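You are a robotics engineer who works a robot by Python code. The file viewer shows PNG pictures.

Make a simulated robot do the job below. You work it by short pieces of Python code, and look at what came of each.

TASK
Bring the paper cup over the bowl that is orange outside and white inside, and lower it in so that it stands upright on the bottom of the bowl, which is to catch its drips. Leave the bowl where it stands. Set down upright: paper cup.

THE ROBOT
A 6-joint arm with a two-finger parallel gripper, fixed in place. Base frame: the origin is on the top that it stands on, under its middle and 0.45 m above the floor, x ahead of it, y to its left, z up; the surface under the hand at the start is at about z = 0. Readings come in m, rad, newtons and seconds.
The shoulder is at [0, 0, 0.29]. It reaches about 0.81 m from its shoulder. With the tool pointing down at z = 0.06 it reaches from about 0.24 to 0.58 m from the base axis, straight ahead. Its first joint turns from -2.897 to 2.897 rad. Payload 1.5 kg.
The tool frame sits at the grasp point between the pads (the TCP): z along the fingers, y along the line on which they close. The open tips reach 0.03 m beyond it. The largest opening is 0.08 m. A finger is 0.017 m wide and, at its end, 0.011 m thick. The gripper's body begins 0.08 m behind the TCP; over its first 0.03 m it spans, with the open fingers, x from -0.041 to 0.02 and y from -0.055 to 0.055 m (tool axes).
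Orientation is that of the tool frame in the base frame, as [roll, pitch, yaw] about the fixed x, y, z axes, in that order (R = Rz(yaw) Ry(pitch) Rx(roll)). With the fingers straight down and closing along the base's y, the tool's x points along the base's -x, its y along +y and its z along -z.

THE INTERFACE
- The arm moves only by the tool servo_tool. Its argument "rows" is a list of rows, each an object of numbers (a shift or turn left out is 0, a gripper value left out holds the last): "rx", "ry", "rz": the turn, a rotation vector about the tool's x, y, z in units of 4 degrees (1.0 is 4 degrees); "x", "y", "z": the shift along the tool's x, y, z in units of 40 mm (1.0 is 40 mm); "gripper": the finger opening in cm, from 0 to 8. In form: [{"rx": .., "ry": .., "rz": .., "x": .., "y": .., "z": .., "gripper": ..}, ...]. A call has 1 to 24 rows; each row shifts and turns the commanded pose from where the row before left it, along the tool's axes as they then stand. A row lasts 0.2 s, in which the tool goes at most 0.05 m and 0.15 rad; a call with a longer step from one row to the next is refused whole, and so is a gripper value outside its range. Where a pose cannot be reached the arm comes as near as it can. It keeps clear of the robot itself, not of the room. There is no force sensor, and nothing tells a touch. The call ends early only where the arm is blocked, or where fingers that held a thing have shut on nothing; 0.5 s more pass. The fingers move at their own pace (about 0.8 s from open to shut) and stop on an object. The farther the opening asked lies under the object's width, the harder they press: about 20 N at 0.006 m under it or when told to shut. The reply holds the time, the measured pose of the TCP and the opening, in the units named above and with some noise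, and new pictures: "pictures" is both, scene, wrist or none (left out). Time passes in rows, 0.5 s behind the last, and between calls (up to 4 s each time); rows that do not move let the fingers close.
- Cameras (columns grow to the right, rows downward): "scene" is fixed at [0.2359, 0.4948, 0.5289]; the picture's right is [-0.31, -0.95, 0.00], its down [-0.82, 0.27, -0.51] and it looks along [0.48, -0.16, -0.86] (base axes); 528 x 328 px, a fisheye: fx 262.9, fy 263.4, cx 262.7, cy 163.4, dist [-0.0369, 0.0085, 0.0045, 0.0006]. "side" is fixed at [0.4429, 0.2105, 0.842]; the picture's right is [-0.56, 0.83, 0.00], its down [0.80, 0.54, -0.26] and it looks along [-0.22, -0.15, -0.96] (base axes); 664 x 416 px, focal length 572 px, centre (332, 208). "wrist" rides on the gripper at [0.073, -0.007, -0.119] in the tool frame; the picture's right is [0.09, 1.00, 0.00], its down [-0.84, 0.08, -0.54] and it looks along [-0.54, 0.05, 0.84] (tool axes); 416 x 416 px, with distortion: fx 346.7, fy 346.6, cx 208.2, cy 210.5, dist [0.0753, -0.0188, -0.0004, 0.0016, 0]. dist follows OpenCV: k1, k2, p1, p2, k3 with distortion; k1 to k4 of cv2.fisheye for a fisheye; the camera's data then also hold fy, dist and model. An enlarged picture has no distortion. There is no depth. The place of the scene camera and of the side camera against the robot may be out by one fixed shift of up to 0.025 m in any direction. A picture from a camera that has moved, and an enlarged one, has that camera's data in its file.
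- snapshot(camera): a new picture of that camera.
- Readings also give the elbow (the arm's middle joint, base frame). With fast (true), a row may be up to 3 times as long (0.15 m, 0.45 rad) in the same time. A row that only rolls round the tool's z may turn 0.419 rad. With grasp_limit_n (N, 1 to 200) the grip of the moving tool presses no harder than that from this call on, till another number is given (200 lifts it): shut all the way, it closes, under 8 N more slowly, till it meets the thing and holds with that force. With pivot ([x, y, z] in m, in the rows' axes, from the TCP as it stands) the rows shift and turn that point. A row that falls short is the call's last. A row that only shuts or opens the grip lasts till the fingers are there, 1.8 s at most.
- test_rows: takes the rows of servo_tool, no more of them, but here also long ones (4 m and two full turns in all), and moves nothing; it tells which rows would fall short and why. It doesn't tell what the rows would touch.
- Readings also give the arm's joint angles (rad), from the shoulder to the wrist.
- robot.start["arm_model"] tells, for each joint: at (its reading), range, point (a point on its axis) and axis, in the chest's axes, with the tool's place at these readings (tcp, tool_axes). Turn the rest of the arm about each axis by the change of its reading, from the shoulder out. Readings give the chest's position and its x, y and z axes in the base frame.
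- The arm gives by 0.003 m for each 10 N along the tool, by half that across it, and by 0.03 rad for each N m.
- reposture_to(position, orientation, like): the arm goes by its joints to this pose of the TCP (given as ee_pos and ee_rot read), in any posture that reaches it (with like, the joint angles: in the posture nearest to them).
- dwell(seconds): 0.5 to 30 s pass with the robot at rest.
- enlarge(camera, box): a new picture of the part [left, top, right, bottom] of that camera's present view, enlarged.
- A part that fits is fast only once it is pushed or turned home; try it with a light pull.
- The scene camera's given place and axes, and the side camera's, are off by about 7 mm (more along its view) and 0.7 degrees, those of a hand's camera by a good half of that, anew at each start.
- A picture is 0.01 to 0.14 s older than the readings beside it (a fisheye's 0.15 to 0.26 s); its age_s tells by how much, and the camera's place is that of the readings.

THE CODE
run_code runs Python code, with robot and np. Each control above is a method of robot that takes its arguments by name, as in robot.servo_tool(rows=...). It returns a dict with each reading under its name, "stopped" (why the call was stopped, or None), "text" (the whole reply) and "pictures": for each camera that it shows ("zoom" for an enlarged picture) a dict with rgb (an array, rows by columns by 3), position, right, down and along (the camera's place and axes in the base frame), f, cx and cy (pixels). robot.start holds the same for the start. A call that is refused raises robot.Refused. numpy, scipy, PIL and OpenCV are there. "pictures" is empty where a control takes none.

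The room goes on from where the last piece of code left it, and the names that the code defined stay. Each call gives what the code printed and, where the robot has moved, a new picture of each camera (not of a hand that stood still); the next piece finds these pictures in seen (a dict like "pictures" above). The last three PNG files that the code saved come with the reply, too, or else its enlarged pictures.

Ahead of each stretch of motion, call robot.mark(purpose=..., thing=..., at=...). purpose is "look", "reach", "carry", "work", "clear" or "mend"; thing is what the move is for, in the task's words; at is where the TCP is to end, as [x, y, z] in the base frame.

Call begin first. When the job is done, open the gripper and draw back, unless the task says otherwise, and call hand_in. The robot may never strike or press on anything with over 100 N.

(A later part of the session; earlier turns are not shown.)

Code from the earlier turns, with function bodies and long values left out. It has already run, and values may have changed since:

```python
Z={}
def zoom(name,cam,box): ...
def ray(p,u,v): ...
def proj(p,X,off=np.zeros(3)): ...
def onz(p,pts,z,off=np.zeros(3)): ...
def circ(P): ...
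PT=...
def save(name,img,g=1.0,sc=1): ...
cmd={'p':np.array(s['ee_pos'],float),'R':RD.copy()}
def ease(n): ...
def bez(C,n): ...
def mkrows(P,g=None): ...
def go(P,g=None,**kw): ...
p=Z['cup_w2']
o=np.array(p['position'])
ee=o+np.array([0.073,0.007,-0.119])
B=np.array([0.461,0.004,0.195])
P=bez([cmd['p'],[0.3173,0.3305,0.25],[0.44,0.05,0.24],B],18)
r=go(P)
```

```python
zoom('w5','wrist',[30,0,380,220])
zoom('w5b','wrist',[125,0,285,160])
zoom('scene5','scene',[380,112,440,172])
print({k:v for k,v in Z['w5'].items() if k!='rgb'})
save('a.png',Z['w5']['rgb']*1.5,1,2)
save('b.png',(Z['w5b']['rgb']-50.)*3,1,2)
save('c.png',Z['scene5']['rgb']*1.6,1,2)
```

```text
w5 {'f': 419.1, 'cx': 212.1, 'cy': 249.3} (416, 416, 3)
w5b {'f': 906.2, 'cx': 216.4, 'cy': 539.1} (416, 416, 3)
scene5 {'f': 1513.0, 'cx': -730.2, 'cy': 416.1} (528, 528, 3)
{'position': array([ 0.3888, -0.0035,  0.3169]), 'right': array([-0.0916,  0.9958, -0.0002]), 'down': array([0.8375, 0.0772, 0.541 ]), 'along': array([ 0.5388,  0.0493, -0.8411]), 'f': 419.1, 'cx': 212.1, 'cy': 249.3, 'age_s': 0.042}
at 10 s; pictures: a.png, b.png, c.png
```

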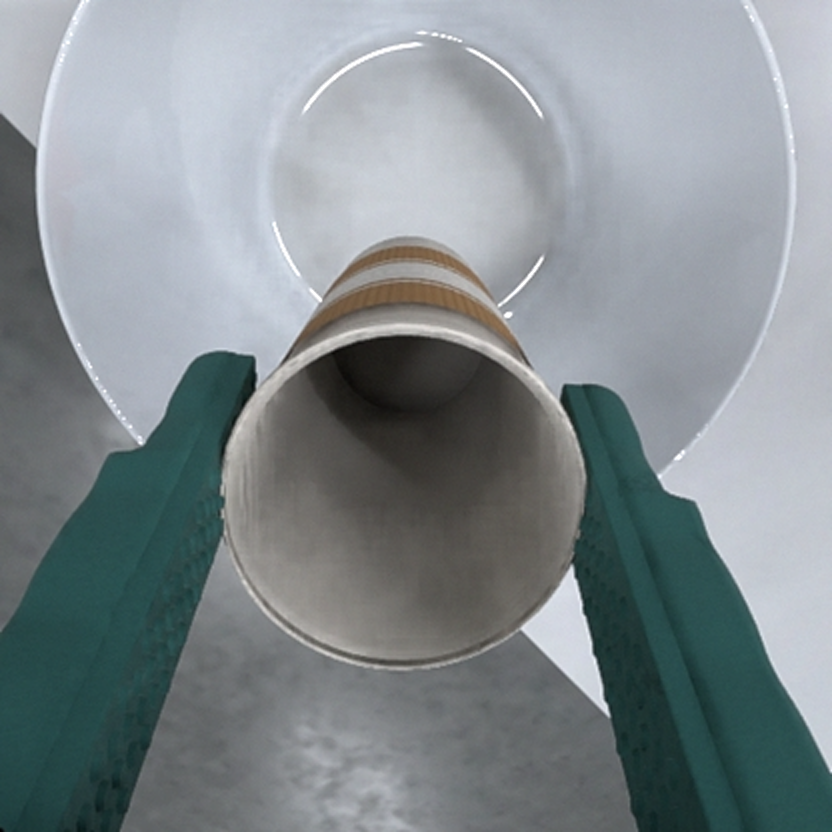

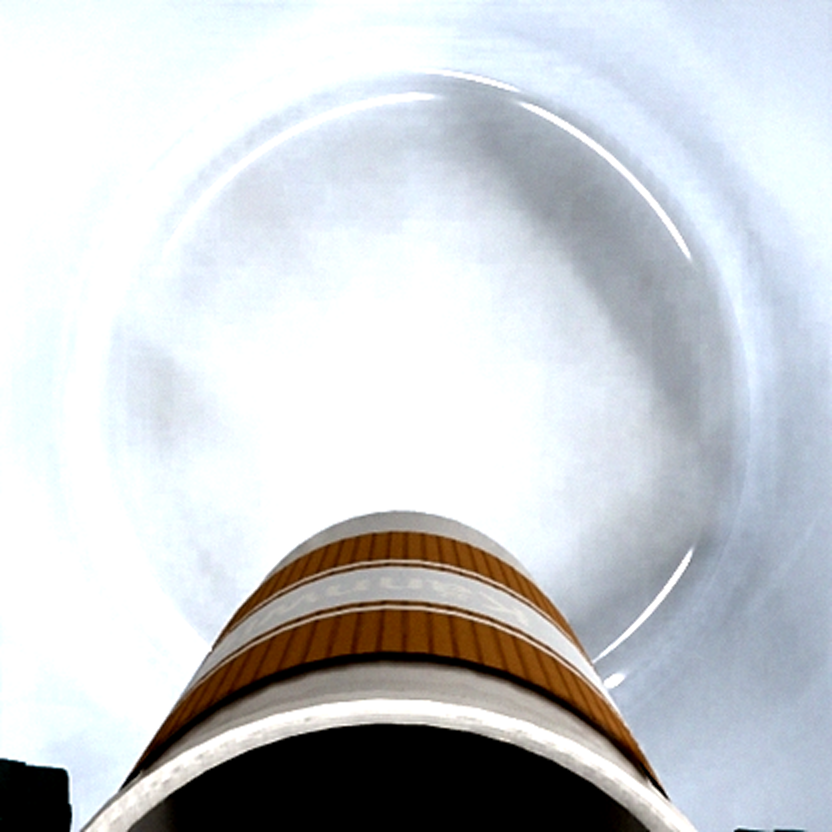

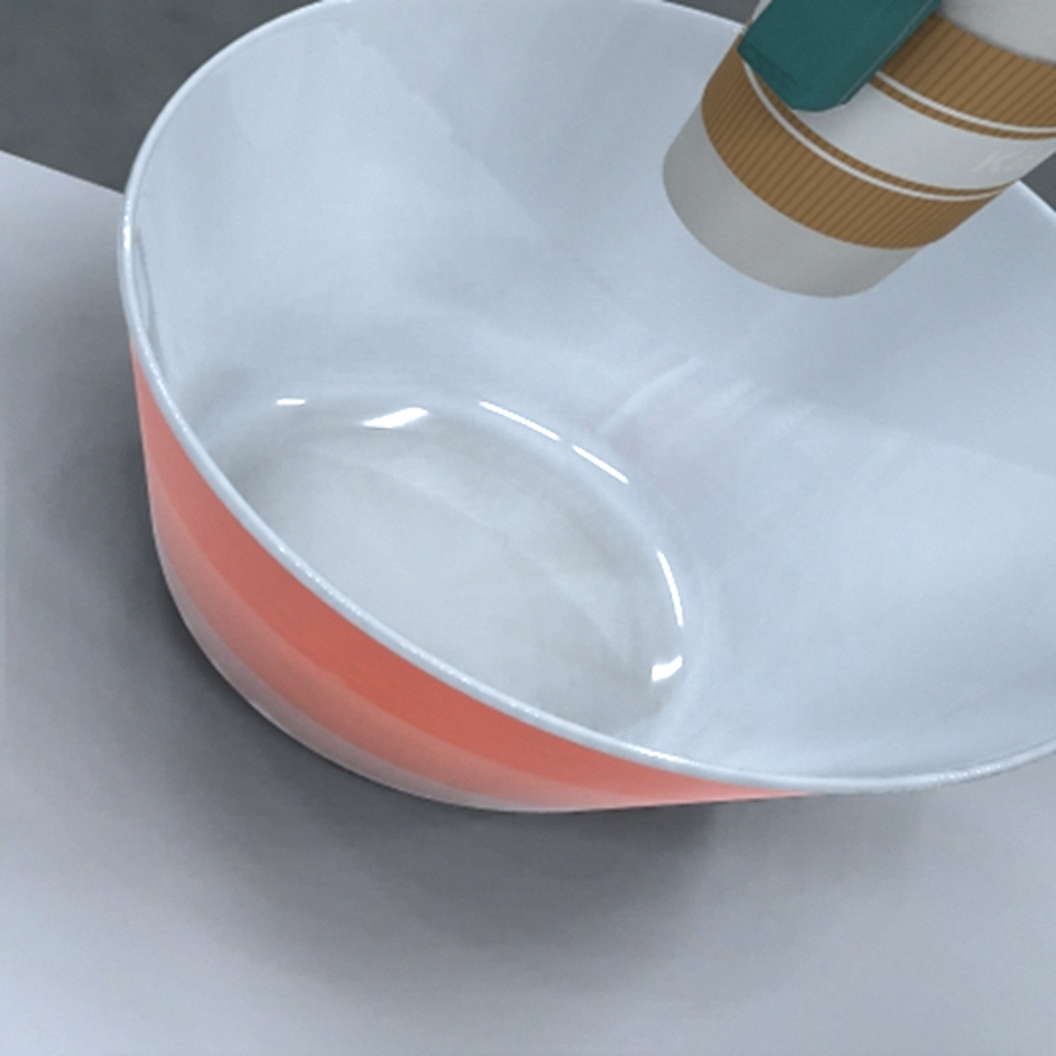

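```python
PT['w5']=np.array([(80,2),(50,78),(35,180),(46,285),(80,362),(138,443),(662,476),(725,408),(775,305),(797,185),(785,90),(752,5)])/2
ring={'w5':np.array([(303,112),(340,73),(380,52),(420,45),(468,49),(510,76),(542,117),(544,257),(525,283),(502,304),(320,300),(292,265),(273,222)])/2,
'bowl_side2':[(294,158),(282,183),(277,210),(314,274),(340,286),(365,289),(400,280),(435,249),(433,153),(410,130),(380,123),(340,129)],
'bowl_wrist':[(107,162),(115,142),(133,122),(162,110),(195,113),(225,128),(244,242),(220,257),(195,262),(106,205),(118,226),(140,247)],
'scene5':np.array([(395,419),(483,404),(555,437),(626,480),(660,553),(682,622),(667,668)])/2}
for z in (0.08,0.085,0.09,0.095):
    print(z,circ(onz(Z['w5'],PT['w5'],z)),circ(onz(Z['bowl_wrist'],PT['bowl_wrist'],z)),circ(onz(Z['bowl_side'],PT['bowl_side'],z)),circ(onz(Z['bowl_scene'],PT['bowl_scene'],z)))
for z in (0,0.005,0.01,0.015,0.02):
    print('ring',z,*[circ(onz(Z[n],ring[n],z)) for n in ('w5','bowl_wrist','bowl_side2','scene5')])
cb=np.array([(664,175),(675,213),(705,250),(750,279),(800,294),(840,296),(872,284)])/2
for z in (0.115,0.12,0.125,0.13): print('cup base',z,circ(onz(Z['scene5'],cb,z)))
```

```text
0.08 [0.4645 0.0009 0.1058 0.0004] [ 0.4659 -0.0053  0.1037  0.0005] [ 0.4639 -0.0074  0.0989  0.0003] [0.464  0.0006 0.0978 0.0009]
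0.085 [0.4629 0.0009 0.1036 0.0004] [ 0.4638 -0.0037  0.102   0.0005] [ 0.4638 -0.006   0.0983  0.0003] [0.4614 0.0061 0.0967 0.0009]
0.09 [0.4613 0.0008 0.1014 0.0004] [ 0.4617 -0.0021  0.1004  0.0005] [ 0.4636 -0.0045  0.0976  0.0003] [0.4589 0.0116 0.0956 0.0008]
0.095 [0.4597 0.0007 0.0991 0.0004] [ 0.4595 -0.0005  0.0987  0.0005] [ 0.4635 -0.0031  0.097   0.0003] [0.4564 0.0171 0.0945 0.0008]
ring 0 [0.4643 0.0005 0.0518 0.0012] [ 0.4661 -0.0083  0.0502  0.0013] [ 0.4609 -0.011   0.0479  0.001 ] [ 0.4683 -0.0206  0.0384  0.0018]
ring 0.005 [0.4631 0.0004 0.051  0.0012] [ 0.4644 -0.007   0.0496  0.0013] [ 0.4608 -0.0097  0.0476  0.001 ] [ 0.4661 -0.0157  0.038   0.0018]
ring 0.01 [0.4619 0.0004 0.0502 0.0011] [ 0.4627 -0.0057  0.049   0.0013] [ 0.4607 -0.0084  0.0473  0.001 ] [ 0.4639 -0.0109  0.0377  0.0018]
ring 0.015 [0.4607 0.0003 0.0494 0.0011] [ 0.461  -0.0044  0.0483  0.0013] [ 0.4606 -0.0071  0.047   0.001 ] [ 0.4617 -0.006   0.0373  0.0017]
ring 0.02 [0.4595 0.0003 0.0486 0.0011] [ 0.4593 -0.003   0.0477  0.0012] [ 0.4605 -0.0057  0.0467  0.001 ] [ 0.4595 -0.0011  0.0369  0.0017]
cup base 0.115 [ 0.4657 -0.0043  0.02    0.0002]
cup base 0.12 [0.4629 0.0017 0.0197 0.0002]
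cup base 0.125 [0.4601 0.0077 0.0195 0.0002]
cup base 0.13 [0.4573 0.0137 0.0192 0.0002]
at 10 s; pictures: none, as the robot has not moved
```

```python
zoom('cup_w5','wrist',[110,90,300,290])
cmd['p']=np.array([0.4625,0.003,0.1968])
D=np.array([0.462,0.005,0.078])
robot.mark(purpose='carry',thing='paper cup',at=D.tolist())
f=np.array([0.04,0.15,0.32,0.5,0.67,0.8,0.89,0.945,0.975,0.992,1.0])
r=go(cmd['p']+f[:,None]*(D-cmd['p']))
zoom('cup_w6','wrist',[110,90,300,290])
zoom('scene6','scene',[375,85,465,175])
print(Z['cup_w6']['position'])
```

```text
cup_w5 {'f': 725.7, 'cx': 214.8, 'cy': 250.0} (416, 416, 3)
time_s: 12.4
ee_pos: [0.4599, 0.0048, 0.0788]
ee_rot: [-3.14, 0.0, 3.14]
finger_gap: 0.0543
joint angles: [-0.01, 0.81, 0.0, 1.522, -0.253, 0.944, -0.237]
elbow: [0.2377, 0.0051, 0.4722]
joints allow a turn about the tool's z of: [3.142, -2.793]
chest position: [0.0012, 0.0008, 0.2892]
chest axes: [[1.0, 0.0, 0.0], [0.0, 1.0, 0.0], [0.0, 0.0, 1.0]]
cup_w6 {'f': 725.7, 'cx': 214.8, 'cy': 250.0} (416, 416, 3)
scene6 {'f': 901.5, 'cx': -413.7, 'cy': 420.2} (528, 528, 3)
[ 0.3858 -0.0028  0.1974]
at 12 s; pictures: scene, wrist, side, 035_zoom.png, 037_zoom.png, 038_zoom.png
```

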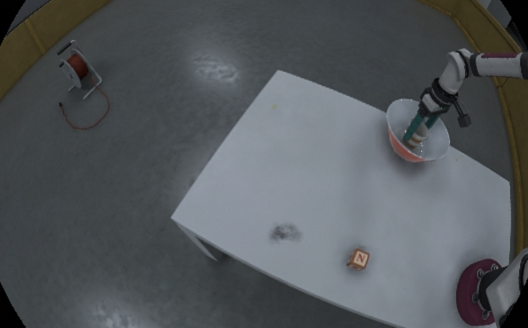

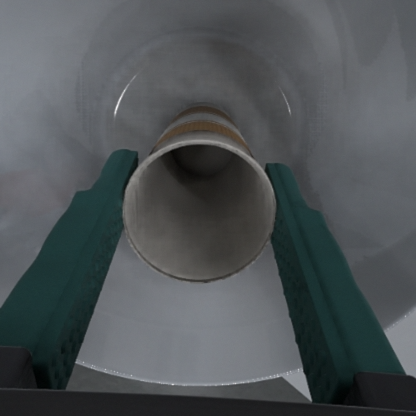

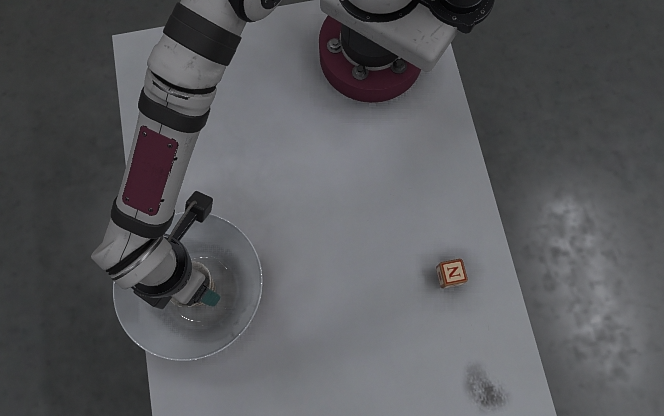

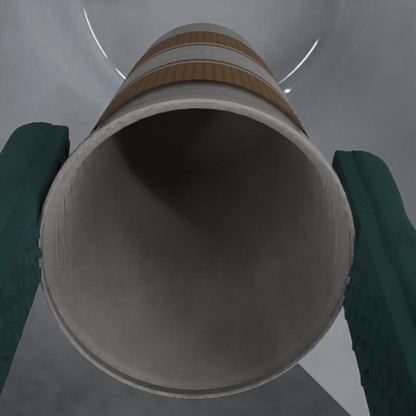

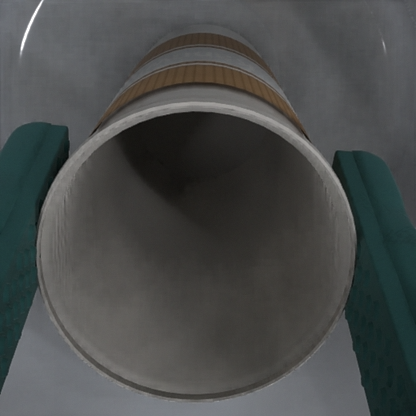

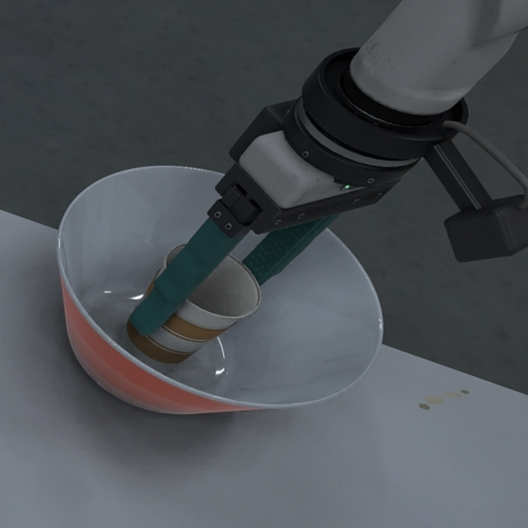

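```python
U=np.array([D[0],D[1],0.23])
robot.mark(purpose='clear',thing='paper cup',at=U.tolist())
P=bez([cmd['p'],U],8)
r=robot.servo_tool(rows=[{'gripper':8}]+mkrows(P,8)); cmd['p']=U; print(r['text'])
zoom('w7','wrist',[70,0,340,270])
zoom('scene7','scene',[370,85,470,185])
zoom('side7','side',[60,210,316,370])
```

```text
time_s: 15.0
ee_pos: [0.4608, 0.0045, 0.2312]
ee_rot: [-3.14, 0.001, 3.14]
finger_gap: 0.0799
joint angles: [-0.01, 0.572, 0.0, 1.351, -0.417, 1.443, -0.403]
elbow: [0.191, 0.0015, 0.5252]
joints allow a turn about the tool's z of: [3.316, -2.618]
chest position: [0.0012, 0.0008, 0.2892]
chest axes: [[1.0, 0.0, 0.0], [0.0, 1.0, 0.0], [0.0, 0.0, 1.0]]
w7 {'f': 540.9, 'cx': 213.2, 'cy': 321.7} (416, 416, 3)
scene7 {'f': 810.5, 'cx': -354.0, 'cy': 386.4} (528, 528, 3)
side7 {'f': 1482.3, 'cx': 705.5, 'cy': -4.7} (416, 664, 3)
at 15 s; pictures: scene, wrist, side, 041_zoom.png, 042_zoom.png, 043_zoom.png
```

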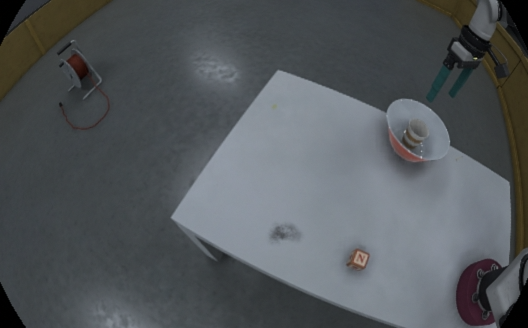

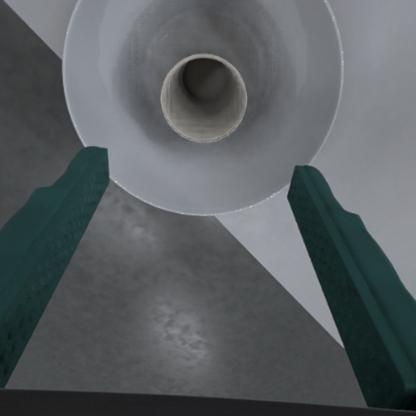

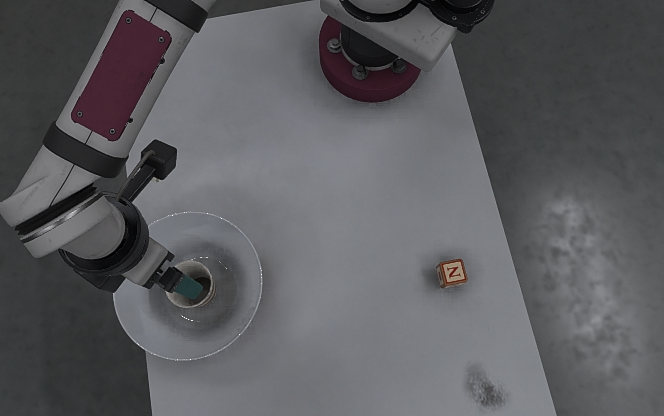

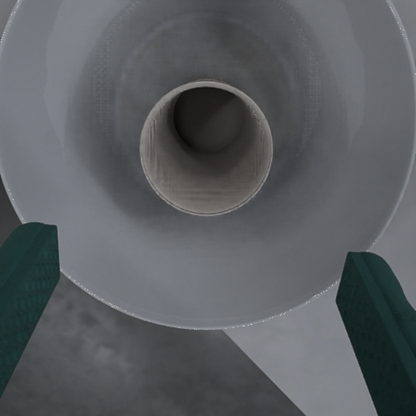

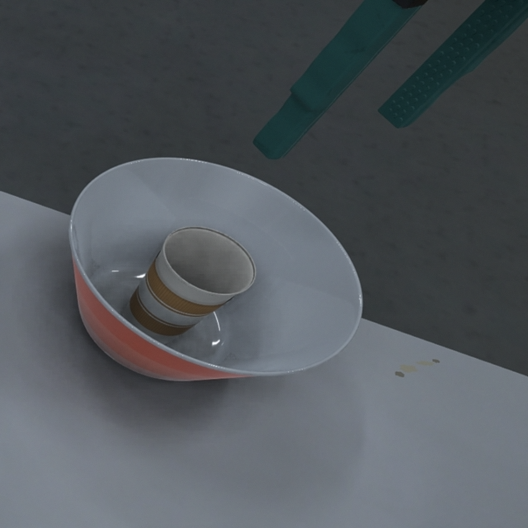

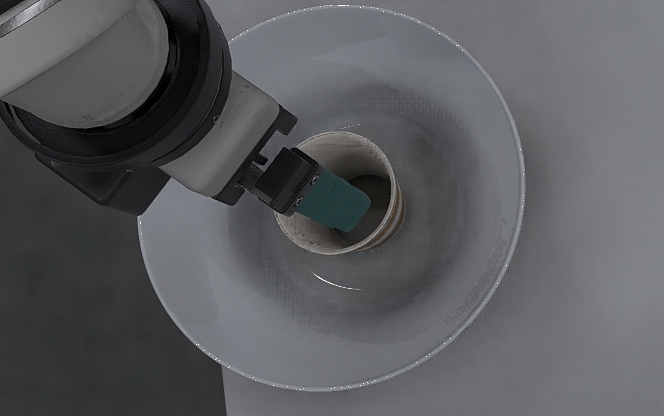

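```python
p=Z['w7']
print('cup rim',circ(onz(p,[(205,82),(245,94),(268,123),(273,150),(260,188),(235,209),(205,216),(170,206),(146,179),(139,148),(148,114),(172,91)],0.092)))
print('cup floor',circ(onz(p,[(173,118),(178,137),(192,150),(208,153),(228,146),(241,128),(179,99)],0.011)))
print('bowl rim',circ(onz(p,[(0,178),(20,222),(62,272),(120,311),(200,329),(270,318),(335,284),(385,228),(413,165),(410,45),(0,42)],0.09)))
```

```text
cup rim [ 0.4587 -0.0002  0.0316  0.0002]
cup floor [ 0.4608 -0.0001  0.0206  0.0003]
bowl rim [ 0.4597 -0.0009  0.1006  0.0004]
at 15 s; pictures: none, as the robot has not moved
```

Request:
hand_in()

```text
Handed in.
```

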